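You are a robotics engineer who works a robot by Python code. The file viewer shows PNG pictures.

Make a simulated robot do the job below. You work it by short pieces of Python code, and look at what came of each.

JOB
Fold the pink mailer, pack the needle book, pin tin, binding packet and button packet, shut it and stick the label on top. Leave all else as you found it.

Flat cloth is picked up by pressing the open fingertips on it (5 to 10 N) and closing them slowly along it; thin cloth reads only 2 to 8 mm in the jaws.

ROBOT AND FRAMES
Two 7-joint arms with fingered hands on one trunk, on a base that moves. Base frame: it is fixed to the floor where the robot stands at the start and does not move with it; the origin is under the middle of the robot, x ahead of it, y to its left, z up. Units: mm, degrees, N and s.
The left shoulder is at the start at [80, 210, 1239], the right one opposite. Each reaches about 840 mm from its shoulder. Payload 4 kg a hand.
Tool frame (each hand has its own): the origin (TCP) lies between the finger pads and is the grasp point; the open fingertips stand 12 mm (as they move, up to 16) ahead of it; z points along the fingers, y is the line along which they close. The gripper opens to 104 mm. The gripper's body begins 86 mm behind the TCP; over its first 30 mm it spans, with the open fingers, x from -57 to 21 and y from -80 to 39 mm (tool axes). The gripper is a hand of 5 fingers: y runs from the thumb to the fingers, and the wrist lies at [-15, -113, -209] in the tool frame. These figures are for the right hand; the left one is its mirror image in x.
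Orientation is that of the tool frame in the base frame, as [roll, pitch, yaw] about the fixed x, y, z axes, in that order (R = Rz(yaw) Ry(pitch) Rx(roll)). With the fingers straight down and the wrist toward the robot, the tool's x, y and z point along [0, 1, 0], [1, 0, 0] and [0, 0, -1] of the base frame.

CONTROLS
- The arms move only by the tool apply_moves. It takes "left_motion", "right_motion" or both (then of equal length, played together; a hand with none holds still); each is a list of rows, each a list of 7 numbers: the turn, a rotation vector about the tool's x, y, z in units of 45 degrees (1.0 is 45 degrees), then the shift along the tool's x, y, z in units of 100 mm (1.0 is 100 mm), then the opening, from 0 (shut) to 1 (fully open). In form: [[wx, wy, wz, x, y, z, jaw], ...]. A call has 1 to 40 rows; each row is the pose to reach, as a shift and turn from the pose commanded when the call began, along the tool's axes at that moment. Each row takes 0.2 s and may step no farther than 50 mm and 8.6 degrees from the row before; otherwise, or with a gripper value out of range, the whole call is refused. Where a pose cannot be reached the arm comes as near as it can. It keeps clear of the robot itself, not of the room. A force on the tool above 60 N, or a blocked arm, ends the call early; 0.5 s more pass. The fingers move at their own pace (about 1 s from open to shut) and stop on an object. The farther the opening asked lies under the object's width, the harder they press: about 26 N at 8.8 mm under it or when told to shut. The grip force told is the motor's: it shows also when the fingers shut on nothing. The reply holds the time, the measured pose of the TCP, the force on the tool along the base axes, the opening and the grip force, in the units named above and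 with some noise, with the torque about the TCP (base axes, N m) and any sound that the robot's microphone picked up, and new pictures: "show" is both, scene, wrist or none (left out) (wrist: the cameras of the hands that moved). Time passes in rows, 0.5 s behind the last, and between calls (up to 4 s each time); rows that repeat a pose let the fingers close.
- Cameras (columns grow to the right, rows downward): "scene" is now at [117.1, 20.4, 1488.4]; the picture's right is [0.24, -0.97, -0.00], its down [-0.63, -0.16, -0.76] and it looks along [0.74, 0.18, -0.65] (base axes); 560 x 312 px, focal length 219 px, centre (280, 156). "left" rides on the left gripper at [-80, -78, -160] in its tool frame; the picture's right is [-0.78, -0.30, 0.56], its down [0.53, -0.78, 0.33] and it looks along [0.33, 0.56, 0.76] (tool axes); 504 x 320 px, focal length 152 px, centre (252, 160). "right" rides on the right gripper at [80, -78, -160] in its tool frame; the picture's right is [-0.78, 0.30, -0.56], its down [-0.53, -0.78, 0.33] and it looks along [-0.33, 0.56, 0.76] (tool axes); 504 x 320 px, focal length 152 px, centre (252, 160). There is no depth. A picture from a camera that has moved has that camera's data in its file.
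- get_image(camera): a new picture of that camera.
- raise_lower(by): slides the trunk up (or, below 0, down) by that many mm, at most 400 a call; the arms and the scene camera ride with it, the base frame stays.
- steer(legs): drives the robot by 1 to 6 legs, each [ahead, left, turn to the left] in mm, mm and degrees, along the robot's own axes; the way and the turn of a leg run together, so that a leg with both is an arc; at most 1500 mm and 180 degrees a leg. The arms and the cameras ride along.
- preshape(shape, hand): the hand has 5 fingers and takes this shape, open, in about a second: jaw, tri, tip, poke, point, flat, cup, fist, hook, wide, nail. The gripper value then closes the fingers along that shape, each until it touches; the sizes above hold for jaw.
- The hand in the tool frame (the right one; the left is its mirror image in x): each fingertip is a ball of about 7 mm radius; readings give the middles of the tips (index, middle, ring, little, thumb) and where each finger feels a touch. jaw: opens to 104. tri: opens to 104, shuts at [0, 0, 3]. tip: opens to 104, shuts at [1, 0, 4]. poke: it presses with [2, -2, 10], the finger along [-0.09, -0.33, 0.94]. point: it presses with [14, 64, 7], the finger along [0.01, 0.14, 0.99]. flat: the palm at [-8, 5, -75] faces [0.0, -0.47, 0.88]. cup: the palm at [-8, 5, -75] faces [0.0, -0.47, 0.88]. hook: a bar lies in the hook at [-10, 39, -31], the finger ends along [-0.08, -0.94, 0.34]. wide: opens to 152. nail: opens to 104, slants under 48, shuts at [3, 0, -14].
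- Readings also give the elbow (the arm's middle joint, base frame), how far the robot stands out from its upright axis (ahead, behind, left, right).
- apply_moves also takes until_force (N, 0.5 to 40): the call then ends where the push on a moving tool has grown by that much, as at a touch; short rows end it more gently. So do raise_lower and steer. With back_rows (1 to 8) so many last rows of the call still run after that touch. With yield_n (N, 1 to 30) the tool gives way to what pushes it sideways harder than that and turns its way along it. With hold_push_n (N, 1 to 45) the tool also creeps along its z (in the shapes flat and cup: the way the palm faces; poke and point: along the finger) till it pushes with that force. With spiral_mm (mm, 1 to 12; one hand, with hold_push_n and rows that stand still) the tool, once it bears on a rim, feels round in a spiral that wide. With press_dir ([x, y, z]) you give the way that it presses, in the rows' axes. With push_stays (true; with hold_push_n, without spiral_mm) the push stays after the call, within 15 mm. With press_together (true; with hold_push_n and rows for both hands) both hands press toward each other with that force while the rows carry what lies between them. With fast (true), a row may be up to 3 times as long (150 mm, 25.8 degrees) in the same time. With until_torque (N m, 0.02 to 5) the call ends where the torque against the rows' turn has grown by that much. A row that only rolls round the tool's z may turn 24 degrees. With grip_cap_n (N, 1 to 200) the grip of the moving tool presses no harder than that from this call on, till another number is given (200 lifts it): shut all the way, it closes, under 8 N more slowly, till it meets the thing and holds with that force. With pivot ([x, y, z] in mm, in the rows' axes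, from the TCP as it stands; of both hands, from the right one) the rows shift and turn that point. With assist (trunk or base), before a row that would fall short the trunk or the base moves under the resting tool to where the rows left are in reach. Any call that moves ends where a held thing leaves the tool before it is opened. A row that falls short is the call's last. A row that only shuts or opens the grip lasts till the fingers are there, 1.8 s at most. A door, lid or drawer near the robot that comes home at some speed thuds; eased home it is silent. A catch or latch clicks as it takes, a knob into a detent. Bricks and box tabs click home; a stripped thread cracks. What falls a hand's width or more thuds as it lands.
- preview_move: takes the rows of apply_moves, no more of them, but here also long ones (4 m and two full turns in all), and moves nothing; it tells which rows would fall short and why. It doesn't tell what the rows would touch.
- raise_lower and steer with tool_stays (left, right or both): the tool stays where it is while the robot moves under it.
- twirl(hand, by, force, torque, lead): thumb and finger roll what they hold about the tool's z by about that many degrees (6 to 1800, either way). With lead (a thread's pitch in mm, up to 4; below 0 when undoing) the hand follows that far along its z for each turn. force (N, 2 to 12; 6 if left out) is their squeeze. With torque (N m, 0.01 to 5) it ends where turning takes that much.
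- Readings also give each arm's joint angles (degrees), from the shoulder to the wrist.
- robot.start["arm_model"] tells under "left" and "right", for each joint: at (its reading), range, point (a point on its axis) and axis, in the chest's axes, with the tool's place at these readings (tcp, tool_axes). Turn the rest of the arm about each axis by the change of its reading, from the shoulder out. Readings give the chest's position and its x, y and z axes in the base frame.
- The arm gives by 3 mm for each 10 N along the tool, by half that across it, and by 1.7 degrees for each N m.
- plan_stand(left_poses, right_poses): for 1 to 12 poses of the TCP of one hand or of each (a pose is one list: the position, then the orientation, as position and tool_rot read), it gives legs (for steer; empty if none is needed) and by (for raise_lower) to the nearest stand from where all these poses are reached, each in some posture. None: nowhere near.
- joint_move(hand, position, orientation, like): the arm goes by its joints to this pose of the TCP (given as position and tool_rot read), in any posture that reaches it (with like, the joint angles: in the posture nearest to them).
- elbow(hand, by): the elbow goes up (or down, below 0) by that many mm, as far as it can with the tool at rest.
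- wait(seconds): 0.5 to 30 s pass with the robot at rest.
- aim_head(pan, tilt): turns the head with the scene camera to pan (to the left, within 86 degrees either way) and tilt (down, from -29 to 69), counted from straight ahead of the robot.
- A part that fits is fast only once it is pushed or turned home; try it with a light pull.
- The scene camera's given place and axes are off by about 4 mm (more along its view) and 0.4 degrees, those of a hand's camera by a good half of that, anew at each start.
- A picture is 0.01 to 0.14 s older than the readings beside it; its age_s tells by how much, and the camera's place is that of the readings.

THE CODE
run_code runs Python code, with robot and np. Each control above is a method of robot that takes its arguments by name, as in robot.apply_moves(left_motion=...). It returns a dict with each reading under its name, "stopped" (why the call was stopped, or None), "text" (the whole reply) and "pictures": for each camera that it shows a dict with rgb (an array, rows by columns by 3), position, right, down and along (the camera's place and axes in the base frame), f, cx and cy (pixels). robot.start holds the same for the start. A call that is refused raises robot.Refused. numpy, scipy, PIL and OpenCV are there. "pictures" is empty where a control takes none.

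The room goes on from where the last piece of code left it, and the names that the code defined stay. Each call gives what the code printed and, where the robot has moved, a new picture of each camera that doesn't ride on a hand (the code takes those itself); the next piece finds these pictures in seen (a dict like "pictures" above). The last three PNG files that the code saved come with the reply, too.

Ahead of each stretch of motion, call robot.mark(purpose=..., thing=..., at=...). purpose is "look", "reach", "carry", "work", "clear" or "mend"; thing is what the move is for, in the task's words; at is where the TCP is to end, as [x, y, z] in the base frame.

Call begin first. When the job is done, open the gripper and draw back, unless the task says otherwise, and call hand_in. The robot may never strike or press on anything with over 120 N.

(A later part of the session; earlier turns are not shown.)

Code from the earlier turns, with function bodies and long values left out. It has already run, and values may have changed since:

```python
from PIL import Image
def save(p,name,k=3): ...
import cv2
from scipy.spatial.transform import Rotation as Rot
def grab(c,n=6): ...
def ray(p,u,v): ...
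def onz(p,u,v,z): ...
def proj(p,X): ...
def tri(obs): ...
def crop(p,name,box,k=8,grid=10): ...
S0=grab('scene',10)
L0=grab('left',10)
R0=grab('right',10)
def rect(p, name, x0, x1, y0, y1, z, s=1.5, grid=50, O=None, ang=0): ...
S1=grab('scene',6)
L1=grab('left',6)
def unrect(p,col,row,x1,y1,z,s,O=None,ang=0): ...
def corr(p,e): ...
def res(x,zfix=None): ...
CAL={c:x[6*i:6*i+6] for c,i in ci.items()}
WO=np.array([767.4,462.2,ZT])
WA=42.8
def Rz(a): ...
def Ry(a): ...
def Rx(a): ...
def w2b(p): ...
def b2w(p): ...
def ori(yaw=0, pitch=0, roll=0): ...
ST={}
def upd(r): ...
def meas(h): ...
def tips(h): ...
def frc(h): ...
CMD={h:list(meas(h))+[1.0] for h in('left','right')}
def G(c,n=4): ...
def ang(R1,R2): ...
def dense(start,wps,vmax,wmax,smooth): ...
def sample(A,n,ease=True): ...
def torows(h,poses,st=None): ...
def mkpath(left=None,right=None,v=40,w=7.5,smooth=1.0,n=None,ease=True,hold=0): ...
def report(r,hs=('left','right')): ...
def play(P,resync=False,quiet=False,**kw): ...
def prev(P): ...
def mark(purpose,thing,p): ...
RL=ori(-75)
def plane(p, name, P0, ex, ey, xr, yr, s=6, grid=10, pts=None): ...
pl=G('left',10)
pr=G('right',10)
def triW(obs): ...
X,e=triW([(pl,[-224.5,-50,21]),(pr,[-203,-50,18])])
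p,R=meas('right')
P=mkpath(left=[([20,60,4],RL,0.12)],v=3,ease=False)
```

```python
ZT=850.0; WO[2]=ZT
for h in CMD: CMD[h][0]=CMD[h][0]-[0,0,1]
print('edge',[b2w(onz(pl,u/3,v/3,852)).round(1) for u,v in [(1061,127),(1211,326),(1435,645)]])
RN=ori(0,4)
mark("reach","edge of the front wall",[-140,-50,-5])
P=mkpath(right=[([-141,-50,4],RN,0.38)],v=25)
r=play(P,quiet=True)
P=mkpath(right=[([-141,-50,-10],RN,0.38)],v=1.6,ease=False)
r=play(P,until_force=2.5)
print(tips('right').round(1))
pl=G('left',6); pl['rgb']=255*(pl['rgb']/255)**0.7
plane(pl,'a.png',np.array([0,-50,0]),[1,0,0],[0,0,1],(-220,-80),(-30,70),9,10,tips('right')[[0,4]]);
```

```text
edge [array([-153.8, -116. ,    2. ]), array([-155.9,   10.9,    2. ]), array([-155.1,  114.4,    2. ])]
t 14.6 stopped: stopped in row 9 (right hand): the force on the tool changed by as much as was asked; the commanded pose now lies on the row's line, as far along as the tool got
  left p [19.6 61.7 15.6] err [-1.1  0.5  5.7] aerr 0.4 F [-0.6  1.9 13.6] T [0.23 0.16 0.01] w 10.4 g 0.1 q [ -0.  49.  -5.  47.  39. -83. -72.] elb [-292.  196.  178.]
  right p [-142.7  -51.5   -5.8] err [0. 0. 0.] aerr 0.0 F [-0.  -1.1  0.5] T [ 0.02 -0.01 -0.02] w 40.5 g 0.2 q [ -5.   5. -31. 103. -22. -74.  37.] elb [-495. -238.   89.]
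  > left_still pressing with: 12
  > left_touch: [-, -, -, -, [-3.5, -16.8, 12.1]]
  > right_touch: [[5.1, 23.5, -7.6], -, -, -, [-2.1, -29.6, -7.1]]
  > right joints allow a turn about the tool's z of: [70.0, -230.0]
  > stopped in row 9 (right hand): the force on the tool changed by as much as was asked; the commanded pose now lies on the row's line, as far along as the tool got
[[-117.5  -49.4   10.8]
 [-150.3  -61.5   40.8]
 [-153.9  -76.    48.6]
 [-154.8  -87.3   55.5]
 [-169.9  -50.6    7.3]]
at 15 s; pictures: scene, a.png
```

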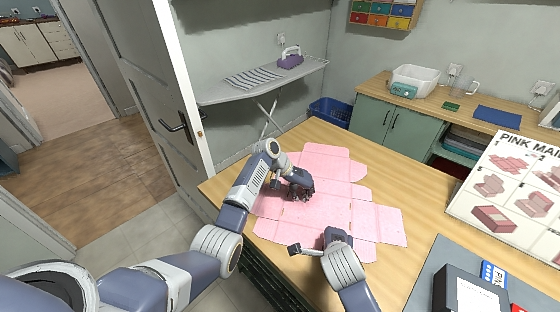

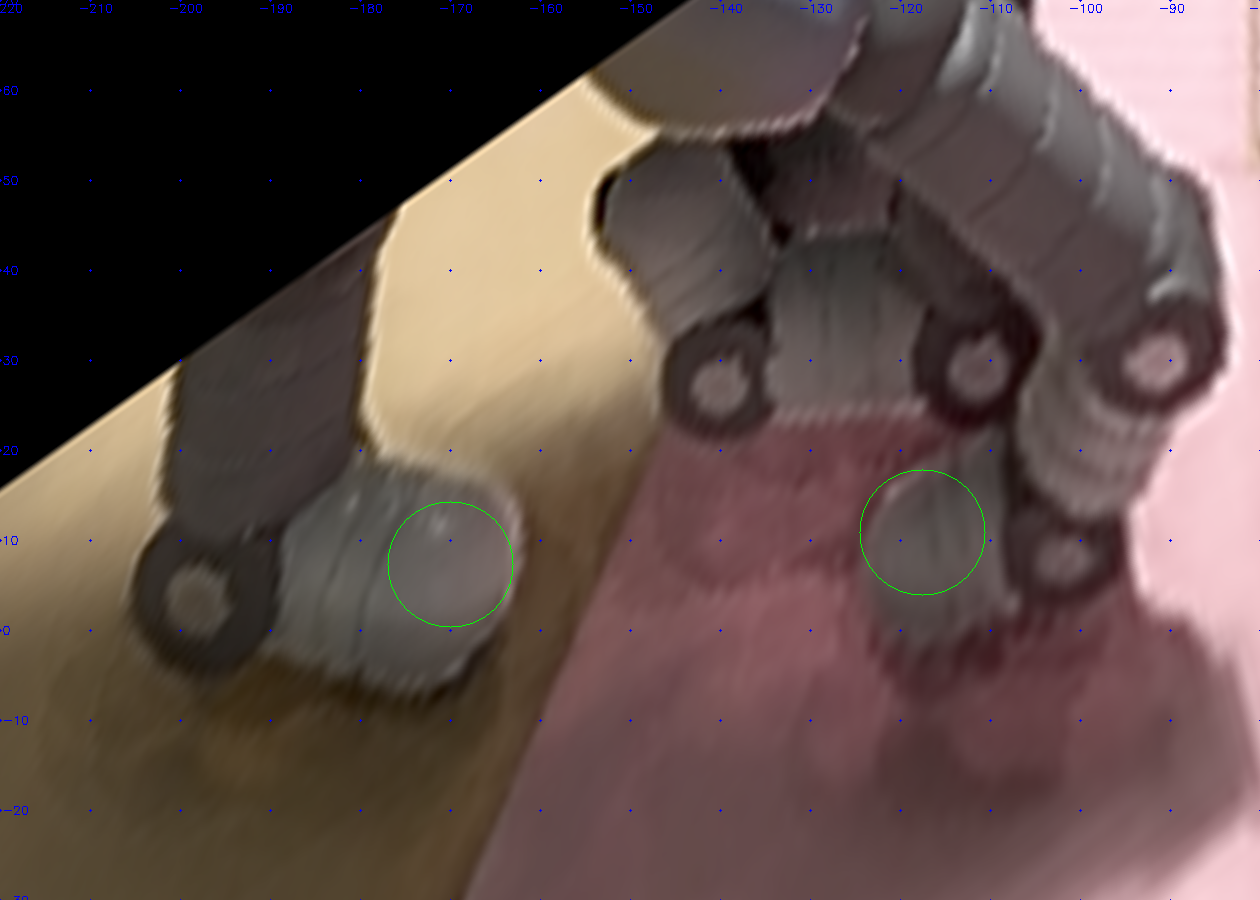

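```python
TH=np.array([0.4,-26.9,-14.8])
def tp(q,R,off): return np.asarray(q,float)-R@off   # TCP that puts tool point off at q
RN=ori(0,7)
mark("work","edge of the front wall",tp([-155,-50,6.8],RN,TH))
P=mkpath(right=[(tp([-165,-50.5,6.8],RN,TH),RN,0.38)],v=3,w=2,ease=False)
P['right']+=[[tp([u,-50.5,6.8],RN,TH),RN,0.38] for u in np.arange(-164,-152,1.0)]
r=play(P,until_force=4)
print(tips('right').round(1))
pl=G('left',6); pl['rgb']=255*(pl['rgb']/255)**0.7
plane(pl,'a.png',np.array([0,-50,0]),[1,0,0],[0,0,1],(-220,-80),(-30,70),9,10,tips('right')[[0,4]]);
pr=G('right',6); save(pr,'b.png')
```

```text
t 17.0 stopped: stopped in row 10 (right hand): the force on the tool changed by as much as was asked; the commanded pose now lies on the row's line, as far along as the tool got
  left p [19.4 60.8 14.9] err [-1.3 -0.5  5. ] aerr 0.2 F [-0.5 -0.7 11.9] T [-0.06  0.08  0.04] w 13.3 g 0.2 q [ -0.  49.  -5.  46.  39. -83. -72.] elb [-296.  194.  176.]
  right p [-131.6  -49.7   -3.4] err [0.  0.1 0.9] aerr 0.0 F [0.5 0.7 2.9] T [-0.02  0.04 -0.01] w 40.5 g 0.1 q [ -5.   5. -31. 102. -24. -71.  38.] elb [-498. -236.   87.]
  > left_still pressing with: 12
  > left_touch: [[-9.4, 13.0, 11.6], -, -, -, [-4.1, -16.9, 11.9]]
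  > right_touch: [-, -, -, -, [-2.2, -28.0, -7.3]]
  > right joints allow a turn about the tool's z of: [170.0, -230.0]
  > stopped in row 10 (right hand): the force on the tool changed by as much as was asked; the commanded pose now lies on the row's line, as far along as the tool got
[[-107.3  -47.7   14.5]
 [-141.7  -59.7   42.7]
 [-145.7  -74.2   50.4]
 [-146.9  -85.5   57.3]
 [-161.2  -49.1    8.2]]
at 17 s; pictures: scene, a.png, b.png
```

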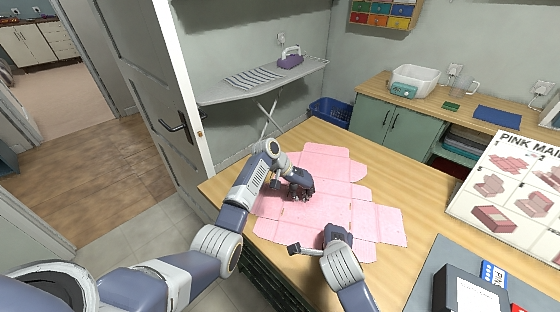

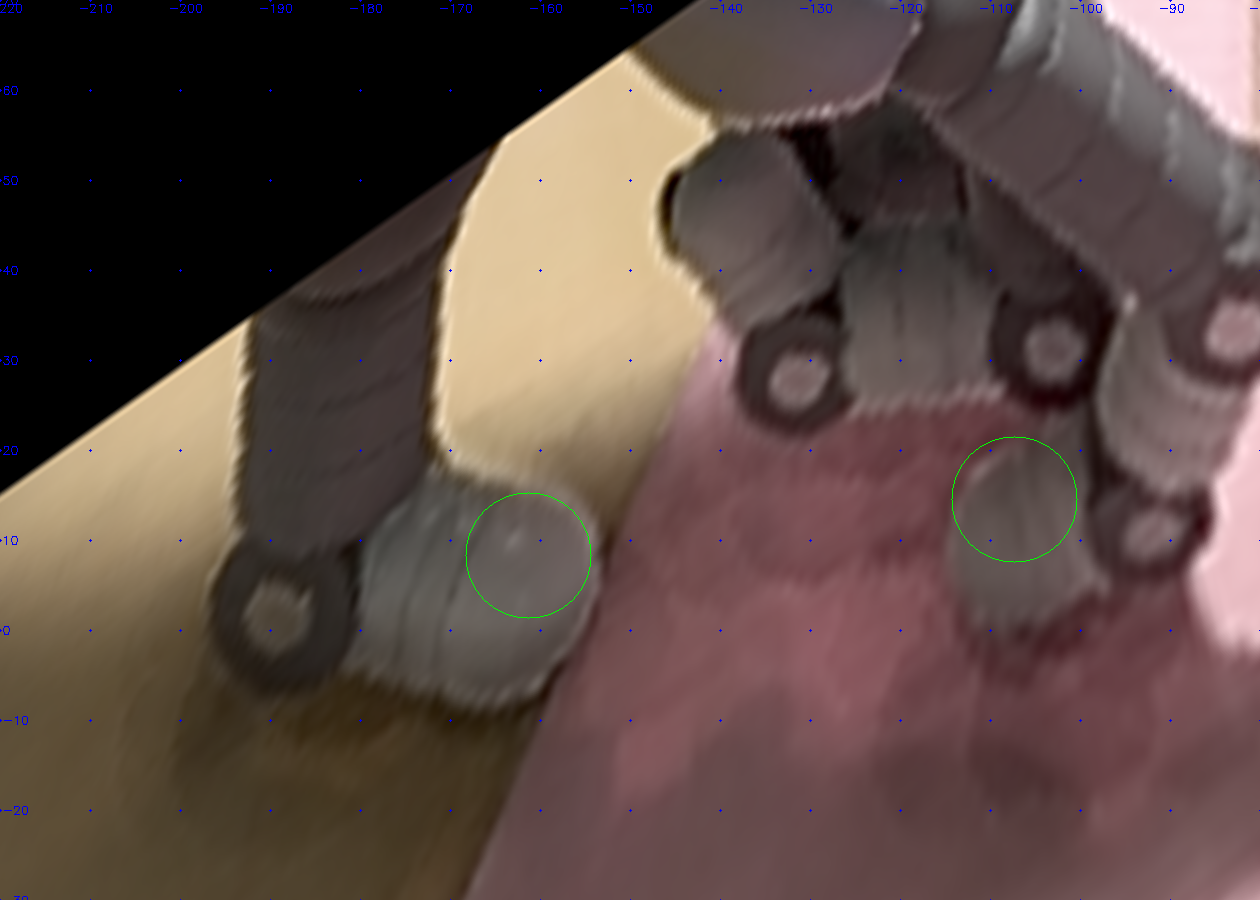

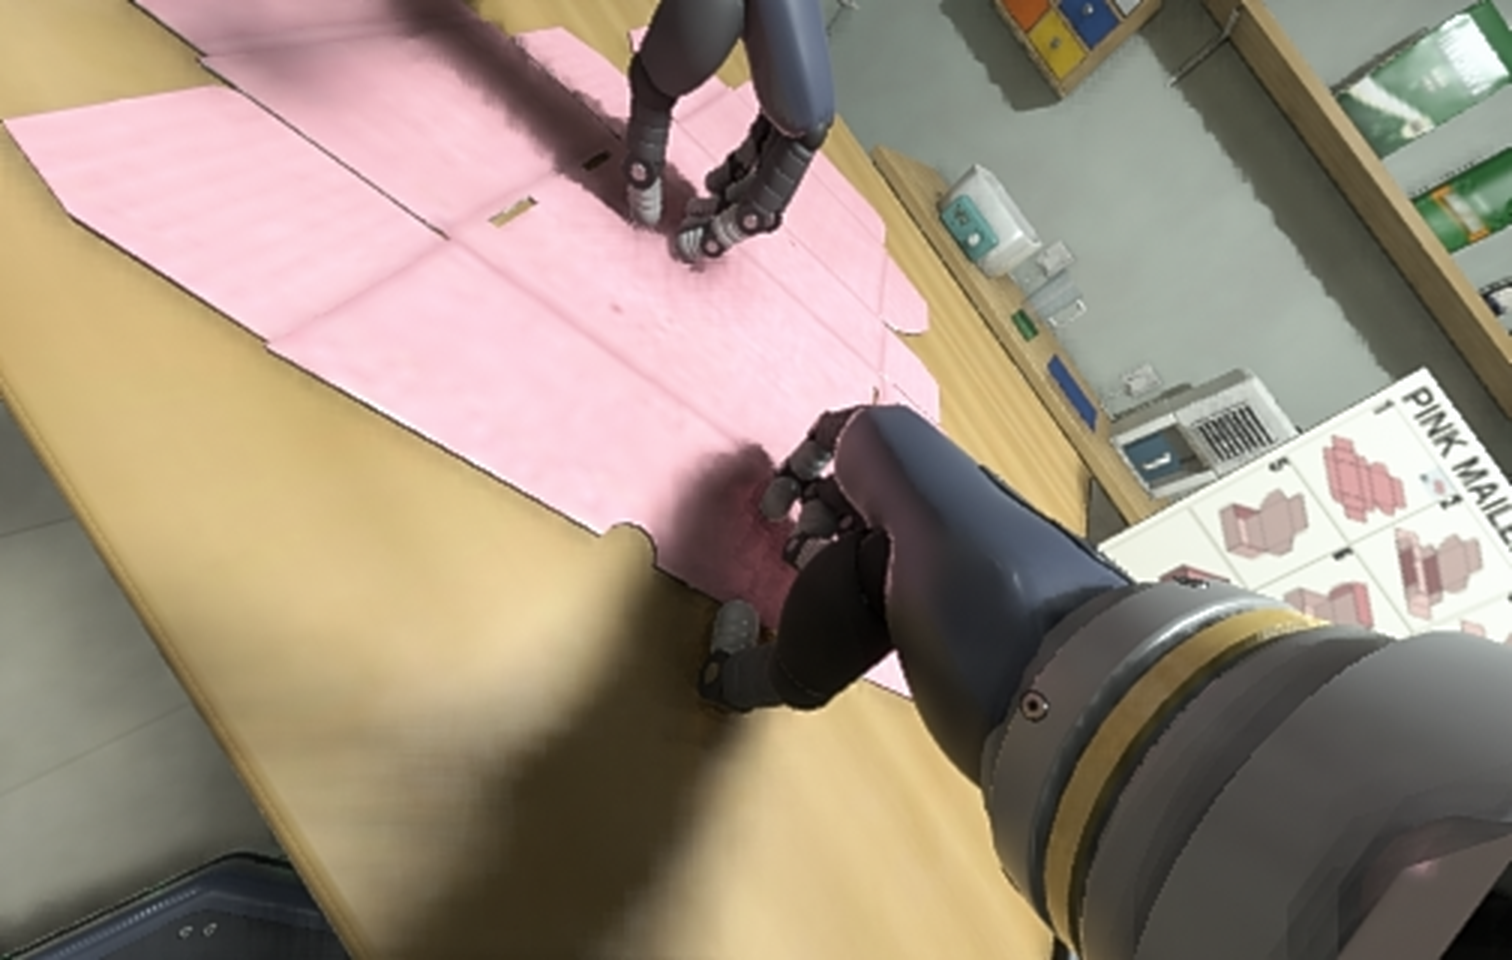

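```python
def go(h,q,R,j,**kw): return play(mkpath(**{h:[(q,R,j)]},v=kw.pop('v',30),w=kw.pop('w',7.5),ease=kw.pop('ease',True),hold=kw.pop('hold',0)),**kw)
r=go('right',tp([-158.5,-49.5,6.8],RN,TH),RN,0.38,v=1.4,ease=False,hold=2)
print(tips('right').round(1))
pl=G('left',6); pl['rgb']=255*(pl['rgb']/255)**0.7
plane(pl,'a.png',np.array([0,-50,0]),[1,0,0],[0,0,1],(-220,-80),(-30,70),9,10,tips('right')[[0,4]]);
pr=G('right',6); pr['rgb']=255*(pr['rgb']/255)**0.7; crop(pr,'b.png',(190,160,290,245),12)
```

```text
t 18.3 stopped: None
  left p [19.  60.8 14.8] err [-1.7 -0.5  4.9] aerr 0.2 F [ 0.3  0.6 11.3] T [0.14 0.09 0.  ] w 13.8 g 0.0 q [ -0.  49.  -5.  46.  39. -83. -72.] elb [-296.  194.  176.]
  right p [-134.4  -50.4   -4.2] err [-4.4 -0.5  0.4] aerr 0.3 F [-5.1 -1.7  4.9] T [0.01 0.11 0.05] w 40.7 g 0.1 q [ -5.   5. -31. 102. -23. -71.  38.] elb [-494. -238.   87.]
  > left_mean force: [-1.13, 0.7, 12.2]
  > left_still pressing with: 12
  > left_touch: [[-10.7, 14.1, 11.9], -, -, -, [-2.8, -16.6, 11.6]]
  > right_mean force: [-1.47, -3.38, 2.78]
  > right_touch: [-, -, -, -, [-1.7, -26.6, -7.4]]
  > right joints allow a turn about the tool's z of: [170.0, -230.0]
[[-110.   -48.4   13.6]
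 [-144.2  -60.4   41.9]
 [-148.1  -74.9   49.6]
 [-149.3  -86.3   56.5]
 [-164.2  -48.1    7. ]]
at 18 s; pictures: scene, a.png, b.png
```

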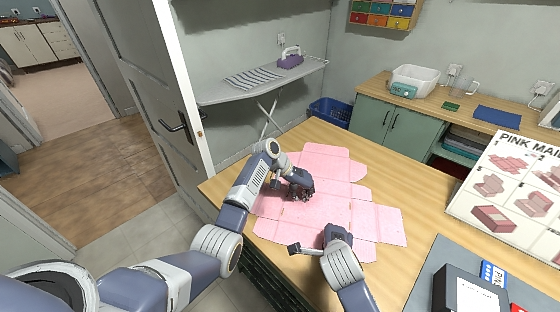

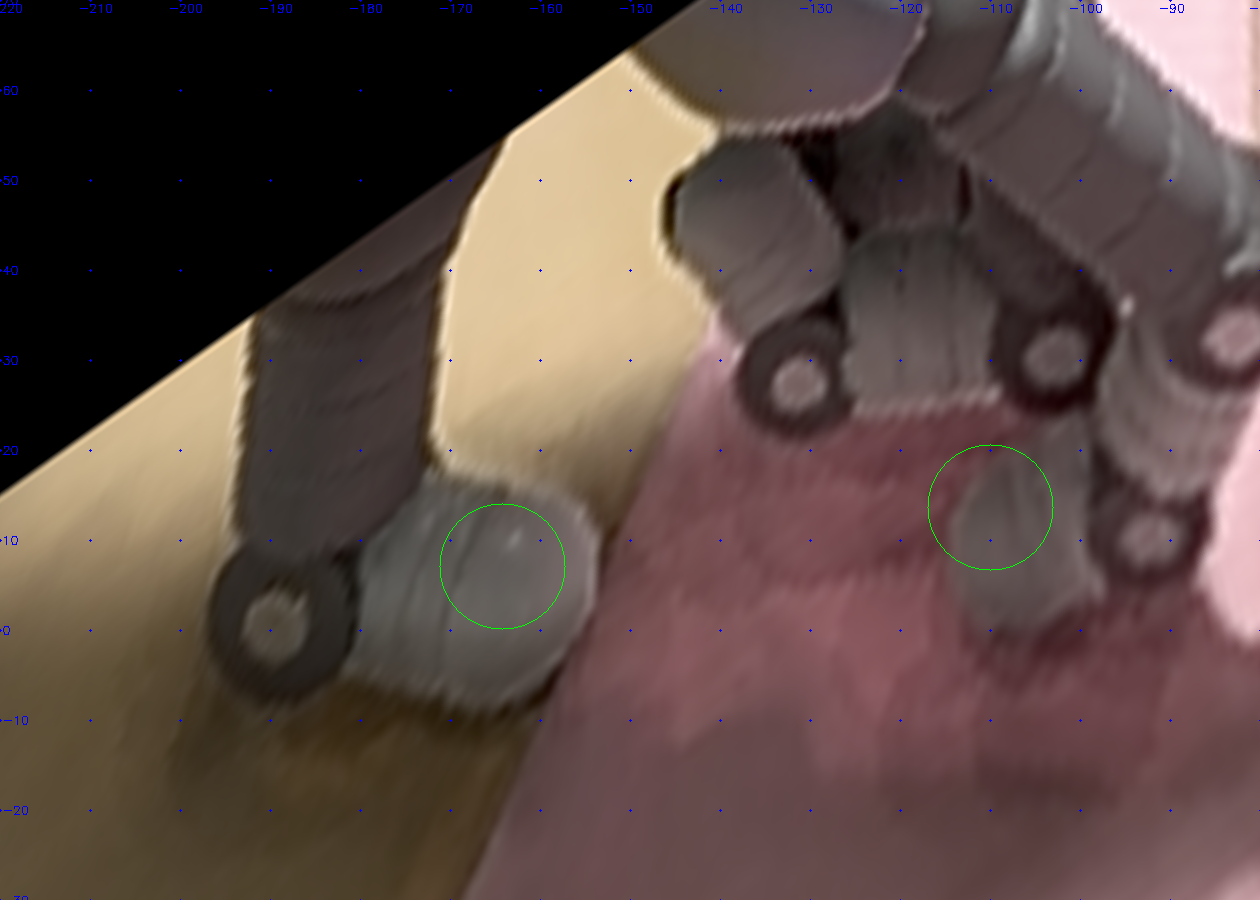

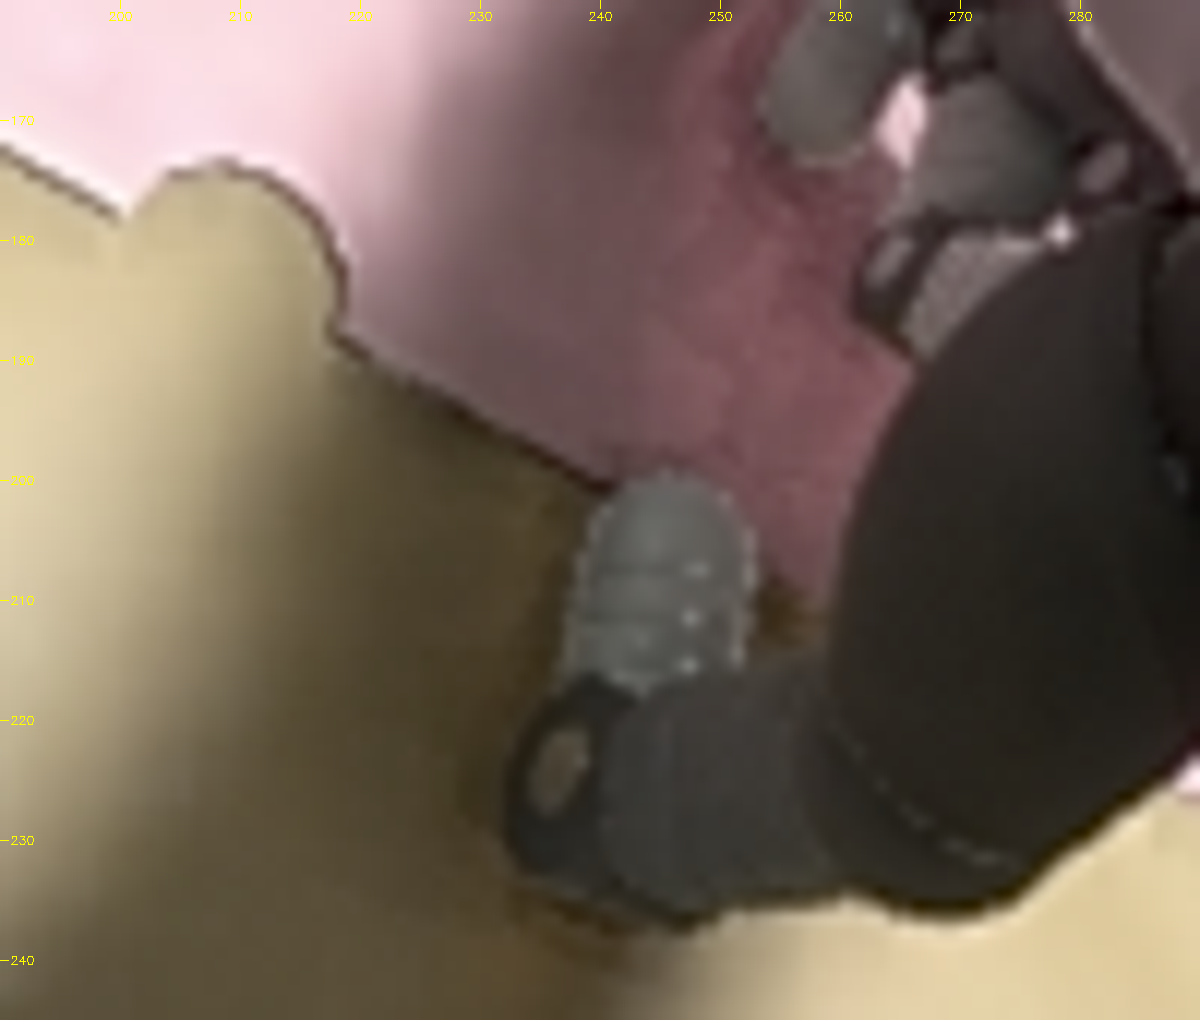

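```python
def rel(h,steps,**kw):
    # steps: offsets (work frame) from the present command
    p,R,j=CMD[h]
    return play({h:[[p+np.array(s,float),R,j] for s in steps]},**kw)
def look1():
    print(tips('right').round(1))
    pl=G('left',6); pl['rgb']=255*(pl['rgb']/255)**0.7
    plane(pl,'a.png',np.array([0,-50,0]),[1,0,0],[0,0,1],(-220,-80),(-30,70),7,10,tips('right')[[0,4]]);
    pr=G('right',6); pr['rgb']=255*(pr['rgb']/255)**0.7; crop(pr,'b.png',(190,160,290,245),9)
r=rel('right',[[1,0,0],[2,0,0],[3,0,0],[4,0,0],[4,0,0],[4,0,0],[4,0,0]],hold_push_n=2,press_dir=[float(x) for x in RN.T@[0,0,-1]])
look1()
```

```text
t 20.2 stopped: None
  left p [19.8 61.5 15.4] err [-0.9  0.3  5.5] aerr 0.3 F [ 1.   1.7 11.6] T [-0.02  0.04  0.03] w 12.3 g 0.0 q [ -0.  49.  -5.  46.  39. -83. -72.] elb [-296.  194.  176.]
  right p [-128.5  -50.4   -2.8] err [-0.9 -0.4  0.4] aerr 0.0 F [-5.9 -2.4  1. ] T [-0.01  0.05  0.05] w 40.7 g 0.1 q [ -5.   6. -31. 101. -24. -71.  38.] elb [-492. -237.   87.]
  > left_mean force: [-0.08, 1.07, 12.11]
  > left_still pressing with: 12
  > left_touch: [[-10.4, 14.2, 11.3], -, -, -, [-2.8, -17.2, 11.3]]
  > right_mean force: [-2.53, -4.82, 1.69]
  > right_touch: [-, -, -, -, [0.2, -24.1, -6.8]]
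  > right joints allow a turn about the tool's z of: [170.0, -230.0]
[[-104.2  -48.2   15. ]
 [-138.5  -60.    43.4]
 [-142.4  -74.5   51.2]
 [-143.6  -85.7   58.2]
 [-158.5  -46.5    9.3]]
at 20 s; pictures: scene, a.png, b.png
```

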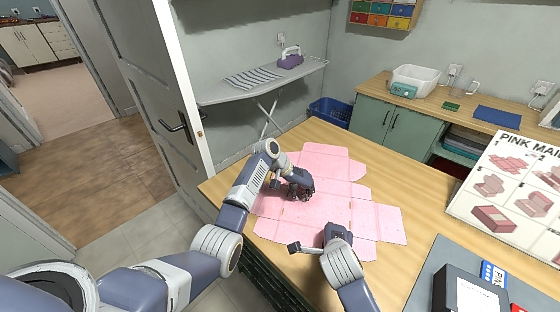

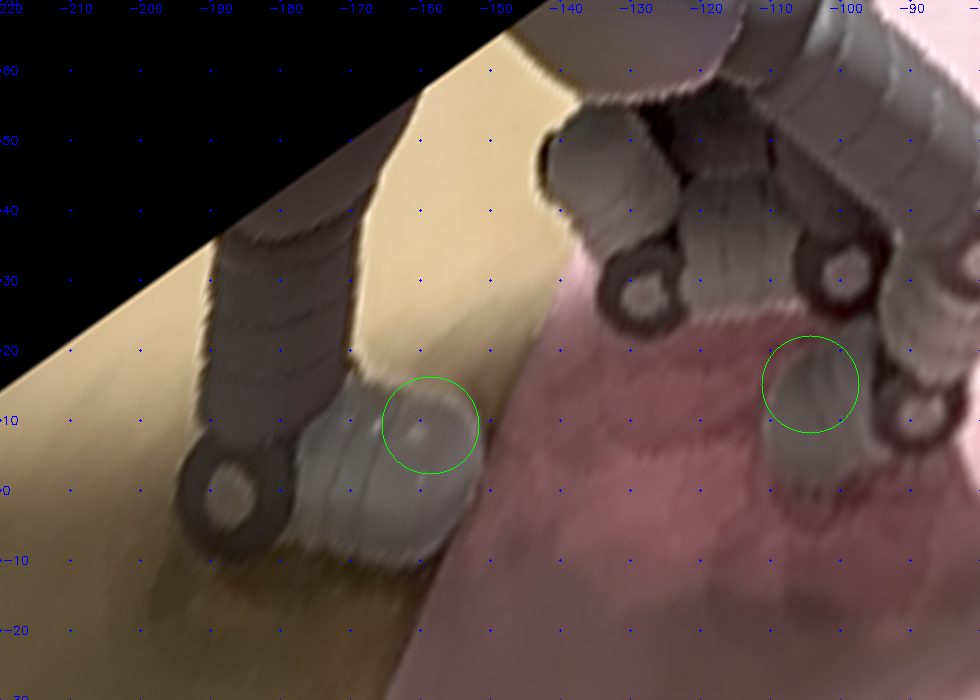

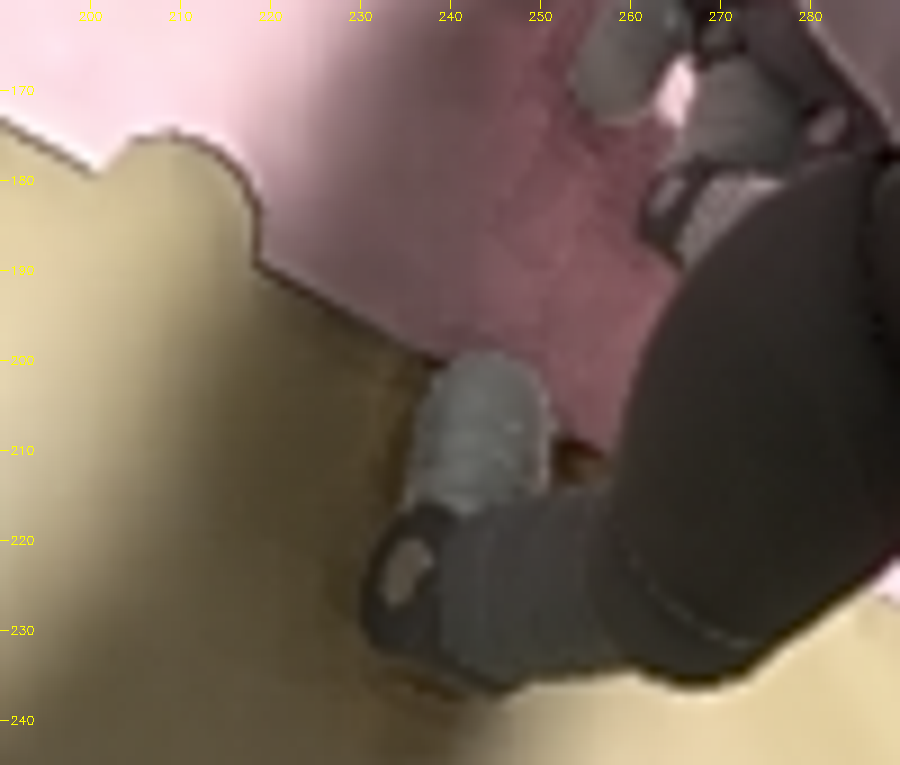

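```python
mark("work","front wall of the pink mailer",CMD['right'][0]+[2,0,11])
st=[[78*(1-np.cos(np.radians(t)))+e,0,78*np.sin(np.radians(t))] for t,e in [(0.5,0.6),(1.5,1),(3,1),(5,1),(7,1),(8,1),(8,1),(8,1)]]
r=rel('right',st)
look1()
```

```text
t 22.1 stopped: None
  left p [20.1 61.3 15.5] err [-0.6 -0.   5.6] aerr 0.2 F [ 1.5  0.9 12. ] T [0.12 0.08 0.01] w 11.8 g 0.0 q [ -0.  49.  -5.  46.  39. -83. -72.] elb [-296.  194.  176.]
  right p [-125.   -50.4    8.8] err [ 0.8 -0.3  1.1] aerr 0.4 F [ 0.2 -0.3  0.6] T [-0.04  0.03  0.01] w 38.9 g 0.2 q [ -6.   7. -31. 102. -23. -73.  37.] elb [-485. -234.   90.]
  > left_mean force: [0.54, 1.14, 12.1]
  > left_still pressing with: 12
  > left_touch: [[-9.5, 13.8, 12.5], -, -, -, [-3.8, -18.3, 12.5]]
  > right_mean force: [0.12, 0.07, -0.06]
  > right joints allow a turn about the tool's z of: [70.0, -230.0]
[[-100.8  -48.2   26.8]
 [-135.3  -60.1   54.9]
 [-139.3  -74.6   62.6]
 [-140.5  -85.9   69.6]
 [-153.5  -50.    21.1]]
at 22 s; pictures: scene, a.png, b.png
```

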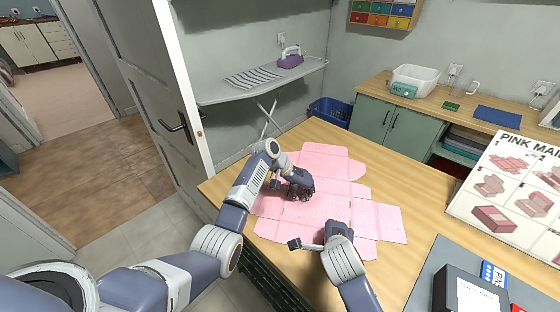

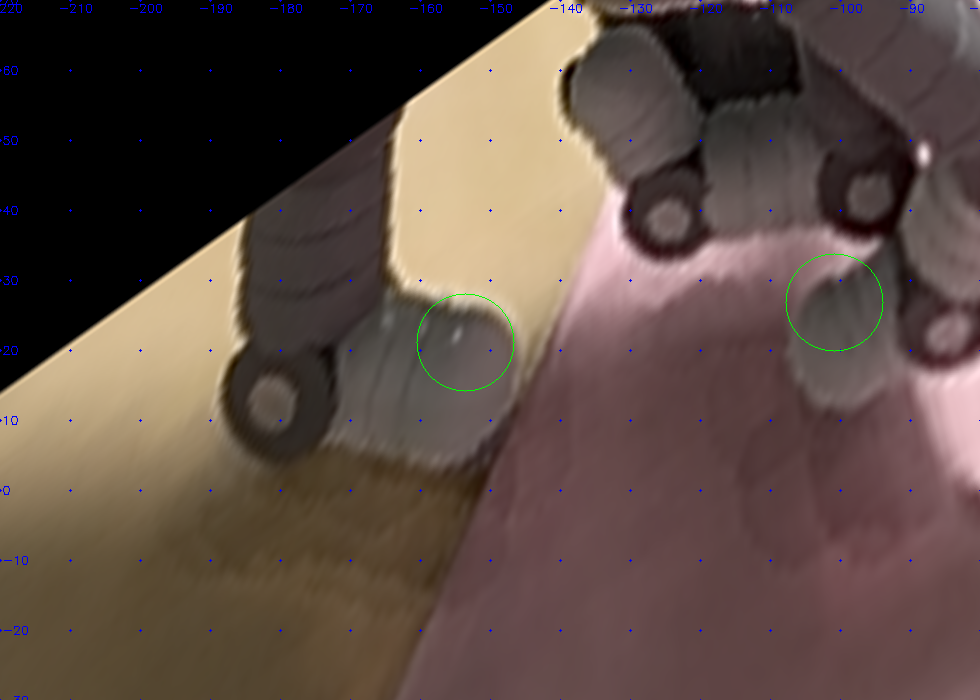

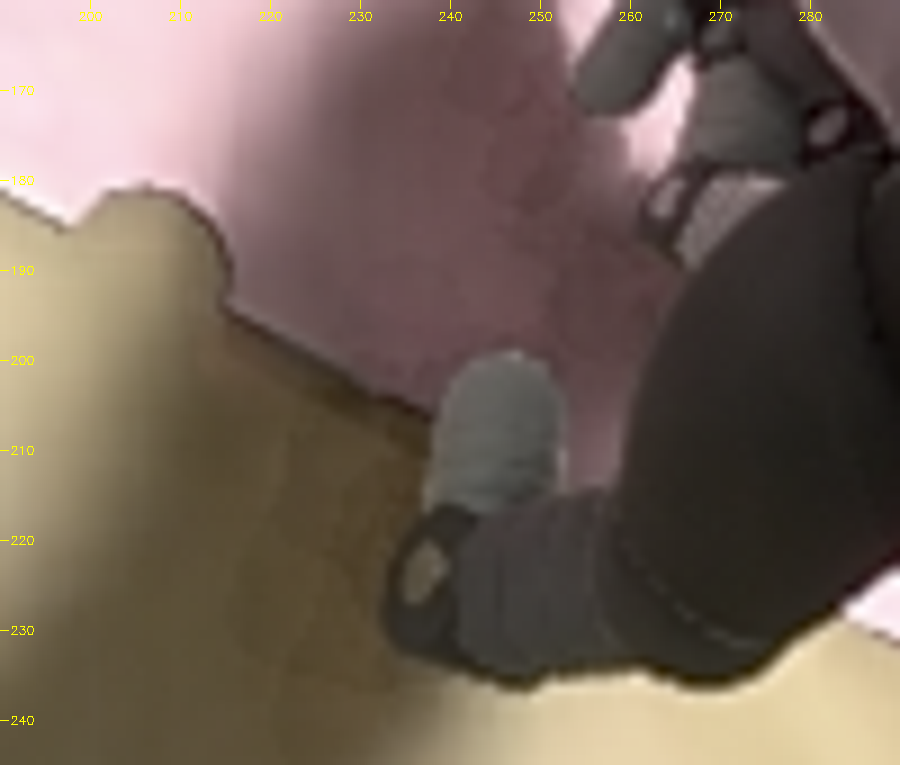

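```python
def rectW(p,name,u0,u1,v0,v1,z=0,s=1.5,grid=50): return rect(p,name,u0,u1,v0,v1,ZT+z,s,grid,WO[:2],WA)
ps=G('scene',6)
rectW(corr(S1,CAL['scene']),'a.png',-450,400,-600,520,0,1.3);
rectW(corr(L1,CAL['left']),'b.png',-450,400,-600,520,0,1.3);
S0c,L0c,R0c=corr(S0,CAL['scene']),corr(L0,CAL['left']),corr(R0,CAL['right'])
rectW(R0c,'c.png',-500,200,-800,-100,0,1.8);
```

```text
at 22 s; pictures: a.png, b.png, c.png
```

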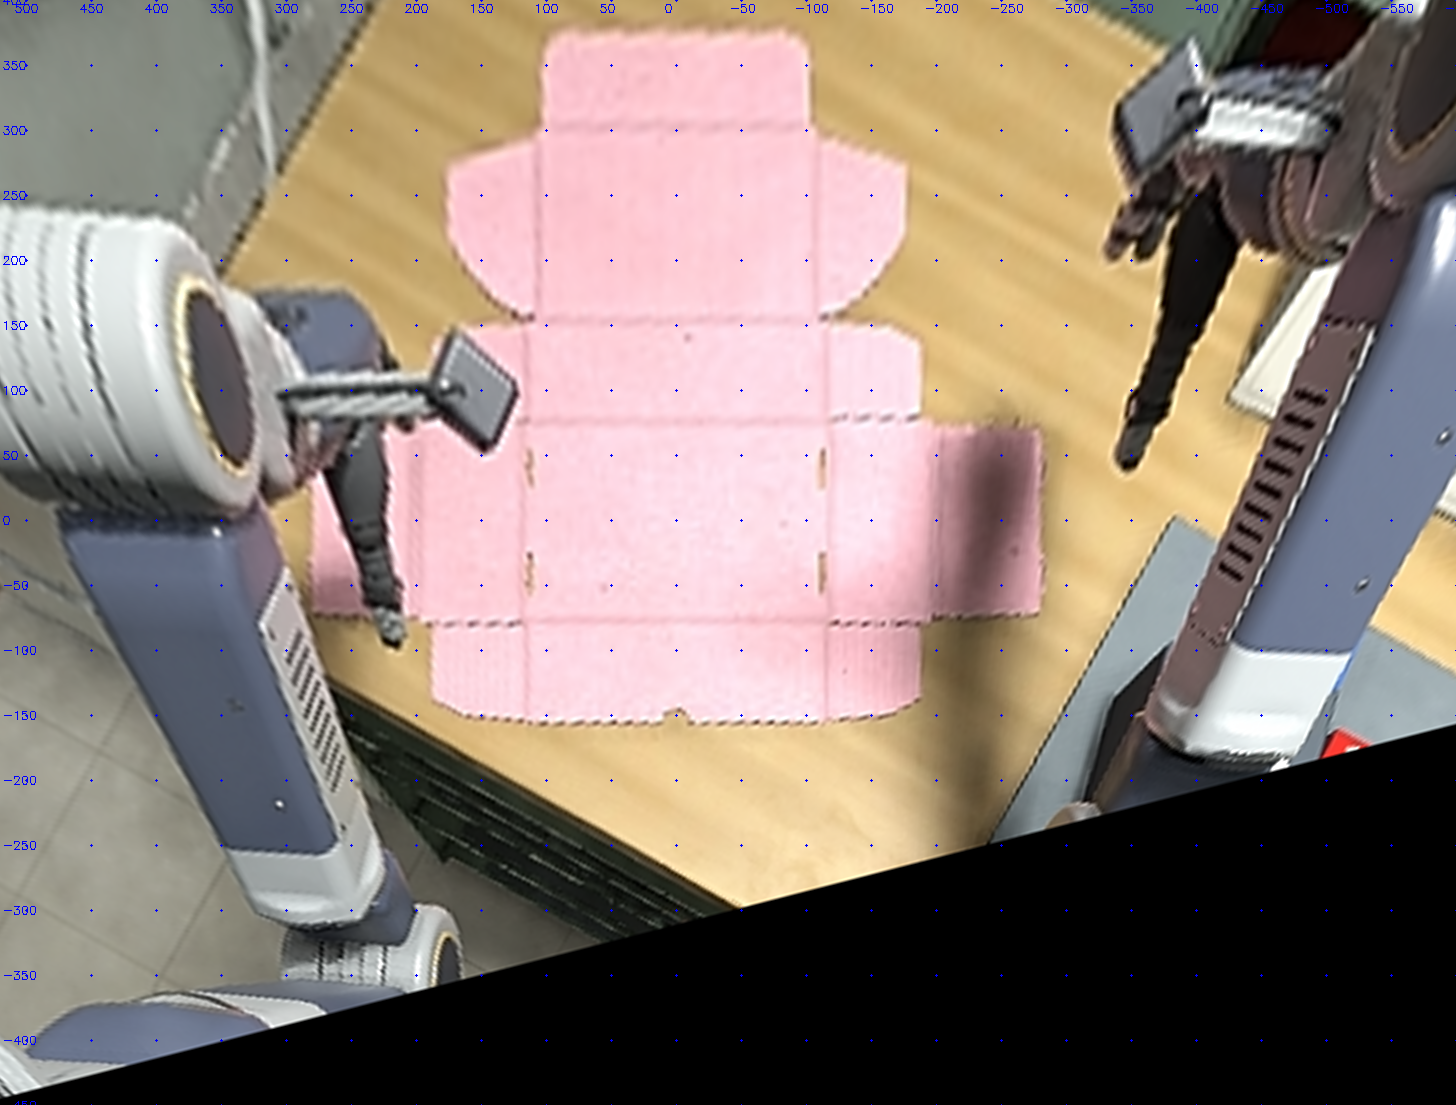

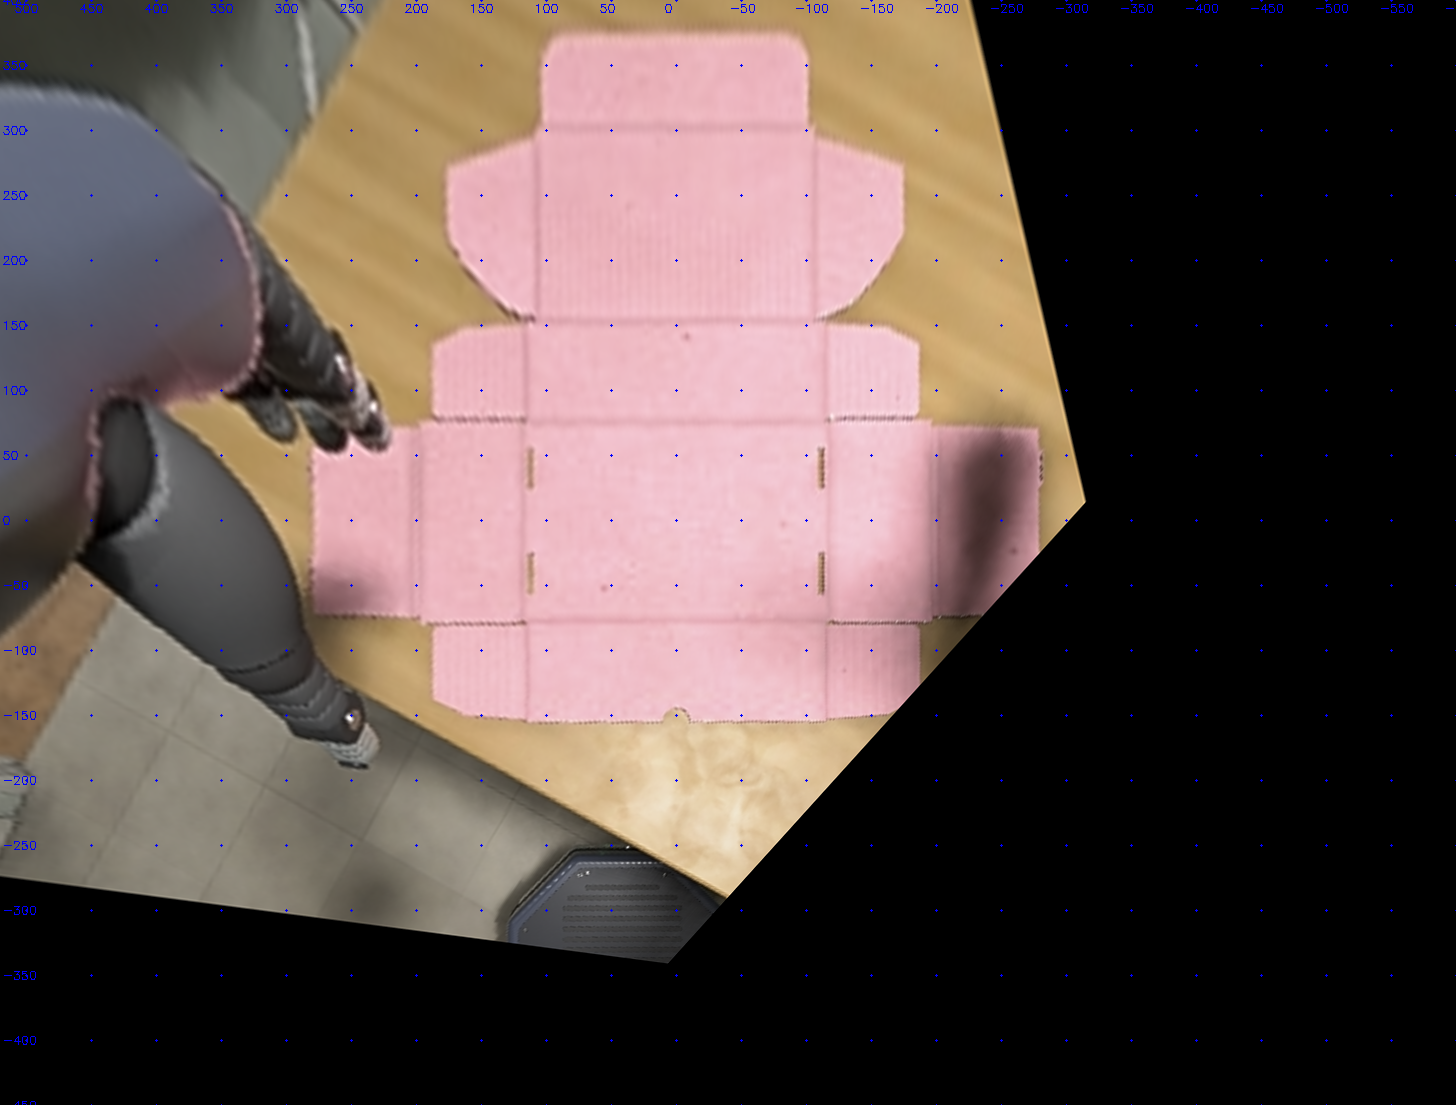

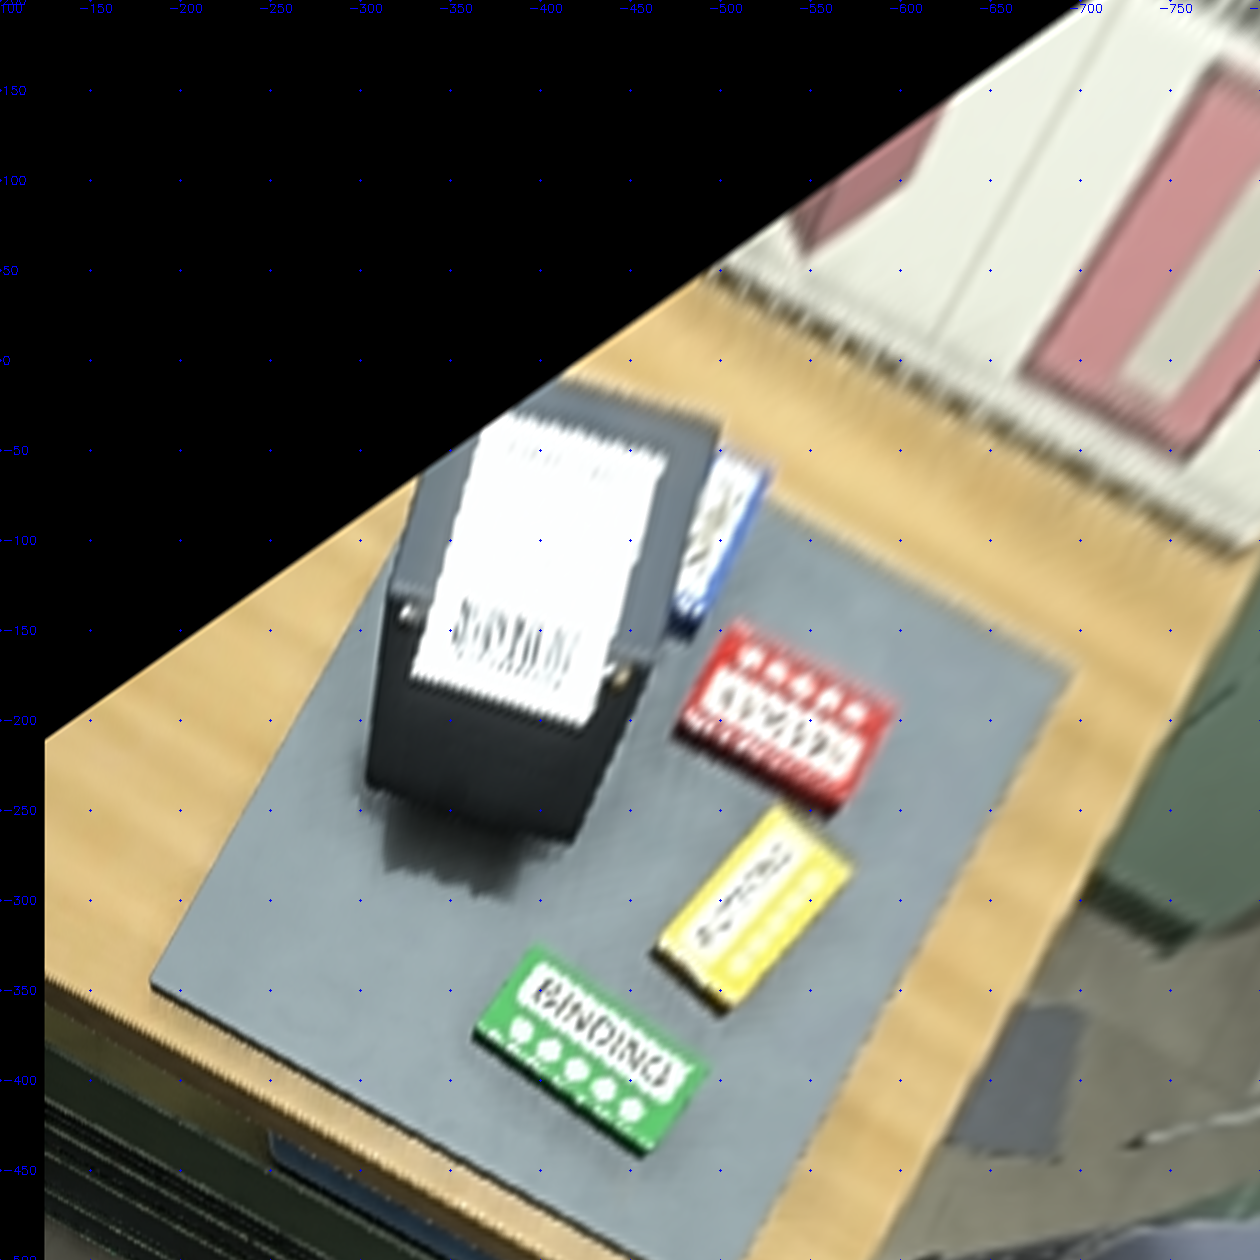

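```python
NW=np.array([0.876,-0.483,0]); NW/=np.linalg.norm(NW); EDGE=-236
Z=np.array([0,0,1.])
def rv(axis,deg): 
    a=np.asarray(axis,float); return Rot.from_rotvec(a/np.linalg.norm(a)*np.radians(deg)).as_matrix()
LTH=np.array([0.2,-14.4,3.5])
RLs=rv(np.cross(NW,Z),22)@ori(-70)
CMD['left'][0]=meas('left')[0]-[0,0,3.6]
pL=tp([-60,100,15],RLs,LTH)
P=mkpath(left=[(CMD['left'][0]+[-4,2,22],RL,0.12),(pL+[6,-3,18],RLs,0.12),(pL,RLs,0.12)],
         right=[(CMD['right'][0]+[0,-10,45],ori(5,7),0.5),([-20,-215,85],ori(72,8),1.0)],v=35)
prev(P)
mark("reach","corner of the mailer's bottom, to slide it to the table's edge",pL)
r=play(P)
r=robot.preshape(shape='flat',hand='right'); upd(r); print(ST['right_fingertips'],ST['right_width']); print(tips('right').round(1)); print(tips('left').round(1))
save(G('scene'),'a.png'); save(G('right'),'b.png'); save(G('left'),'c.png')
```

```text
12 rows: every row is in reach
left fingertips at the last pose, as now bent (base frame): [[675.0, 475.0, 867.0], [682.0, 490.0, 871.0], [687.0, 503.0, 879.0], [691.0, 516.0, 895.0], [654.0, 493.0, 862.0]]
right fingertips at the last pose, as now bent (base frame): [[887.0, 313.0, 952.0], [912.0, 286.0, 980.0], [928.0, 289.0, 988.0], [939.0, 292.0, 994.0], [910.0, 265.0, 945.0]]
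t 25.6 stopped: None
  left p [-58.8  87.6  18.8] err [-1.7  0.2 -3.5] aerr 0.3 F [1.2 0.4 2.8] T [ 0.06 -0.03 -0.03] w 11.9 g 0.0 q [  6.  18.   1.  86.  49. -78. -81.] elb [-432.  198.   96.]
  right p [ -19.9 -214.3   83.9] err [ 0.1  0.7 -1.1] aerr 0.4 F [ 0.5 -0.6  0.7] T [ 0.01 -0.02 -0.01] w 98.4 g 0.0 q [ 24.  45. -15.  65.  56. -97. -71.] elb [-326. -311.  164.]
  > left_touch: [-, -, -, -, [-2.2, -17.8, 11.8]]
  > left joints allow a turn about the tool's z of: [150.0, -270.0]
  > right joints allow a turn about the tool's z of: [250.0, -90.0]
[[10.7, 94.3, -23.1], [-11.3, 99.6, -13.3], [-33.0, 94.0, -18.9], [-54.6, 64.6, -26.3], [47.0, 51.8, -44.8]] 95.9
[[  -2.1 -125.5  120.5]
 [  20.8 -125.9  111.5]
 [  39.5 -138.7  116.1]
 [  50.7 -174.   119.1]
 [ -50.6 -157.3  135.9]]
[[-59.6  72.6  18.4]
 [-43.1  78.   22.5]
 [-30.   85.1  29.7]
 [-19.   90.7  44.6]
 [-61.4 100.4  13.4]]
at 27 s; pictures: scene, a.png, b.png, c.png
```

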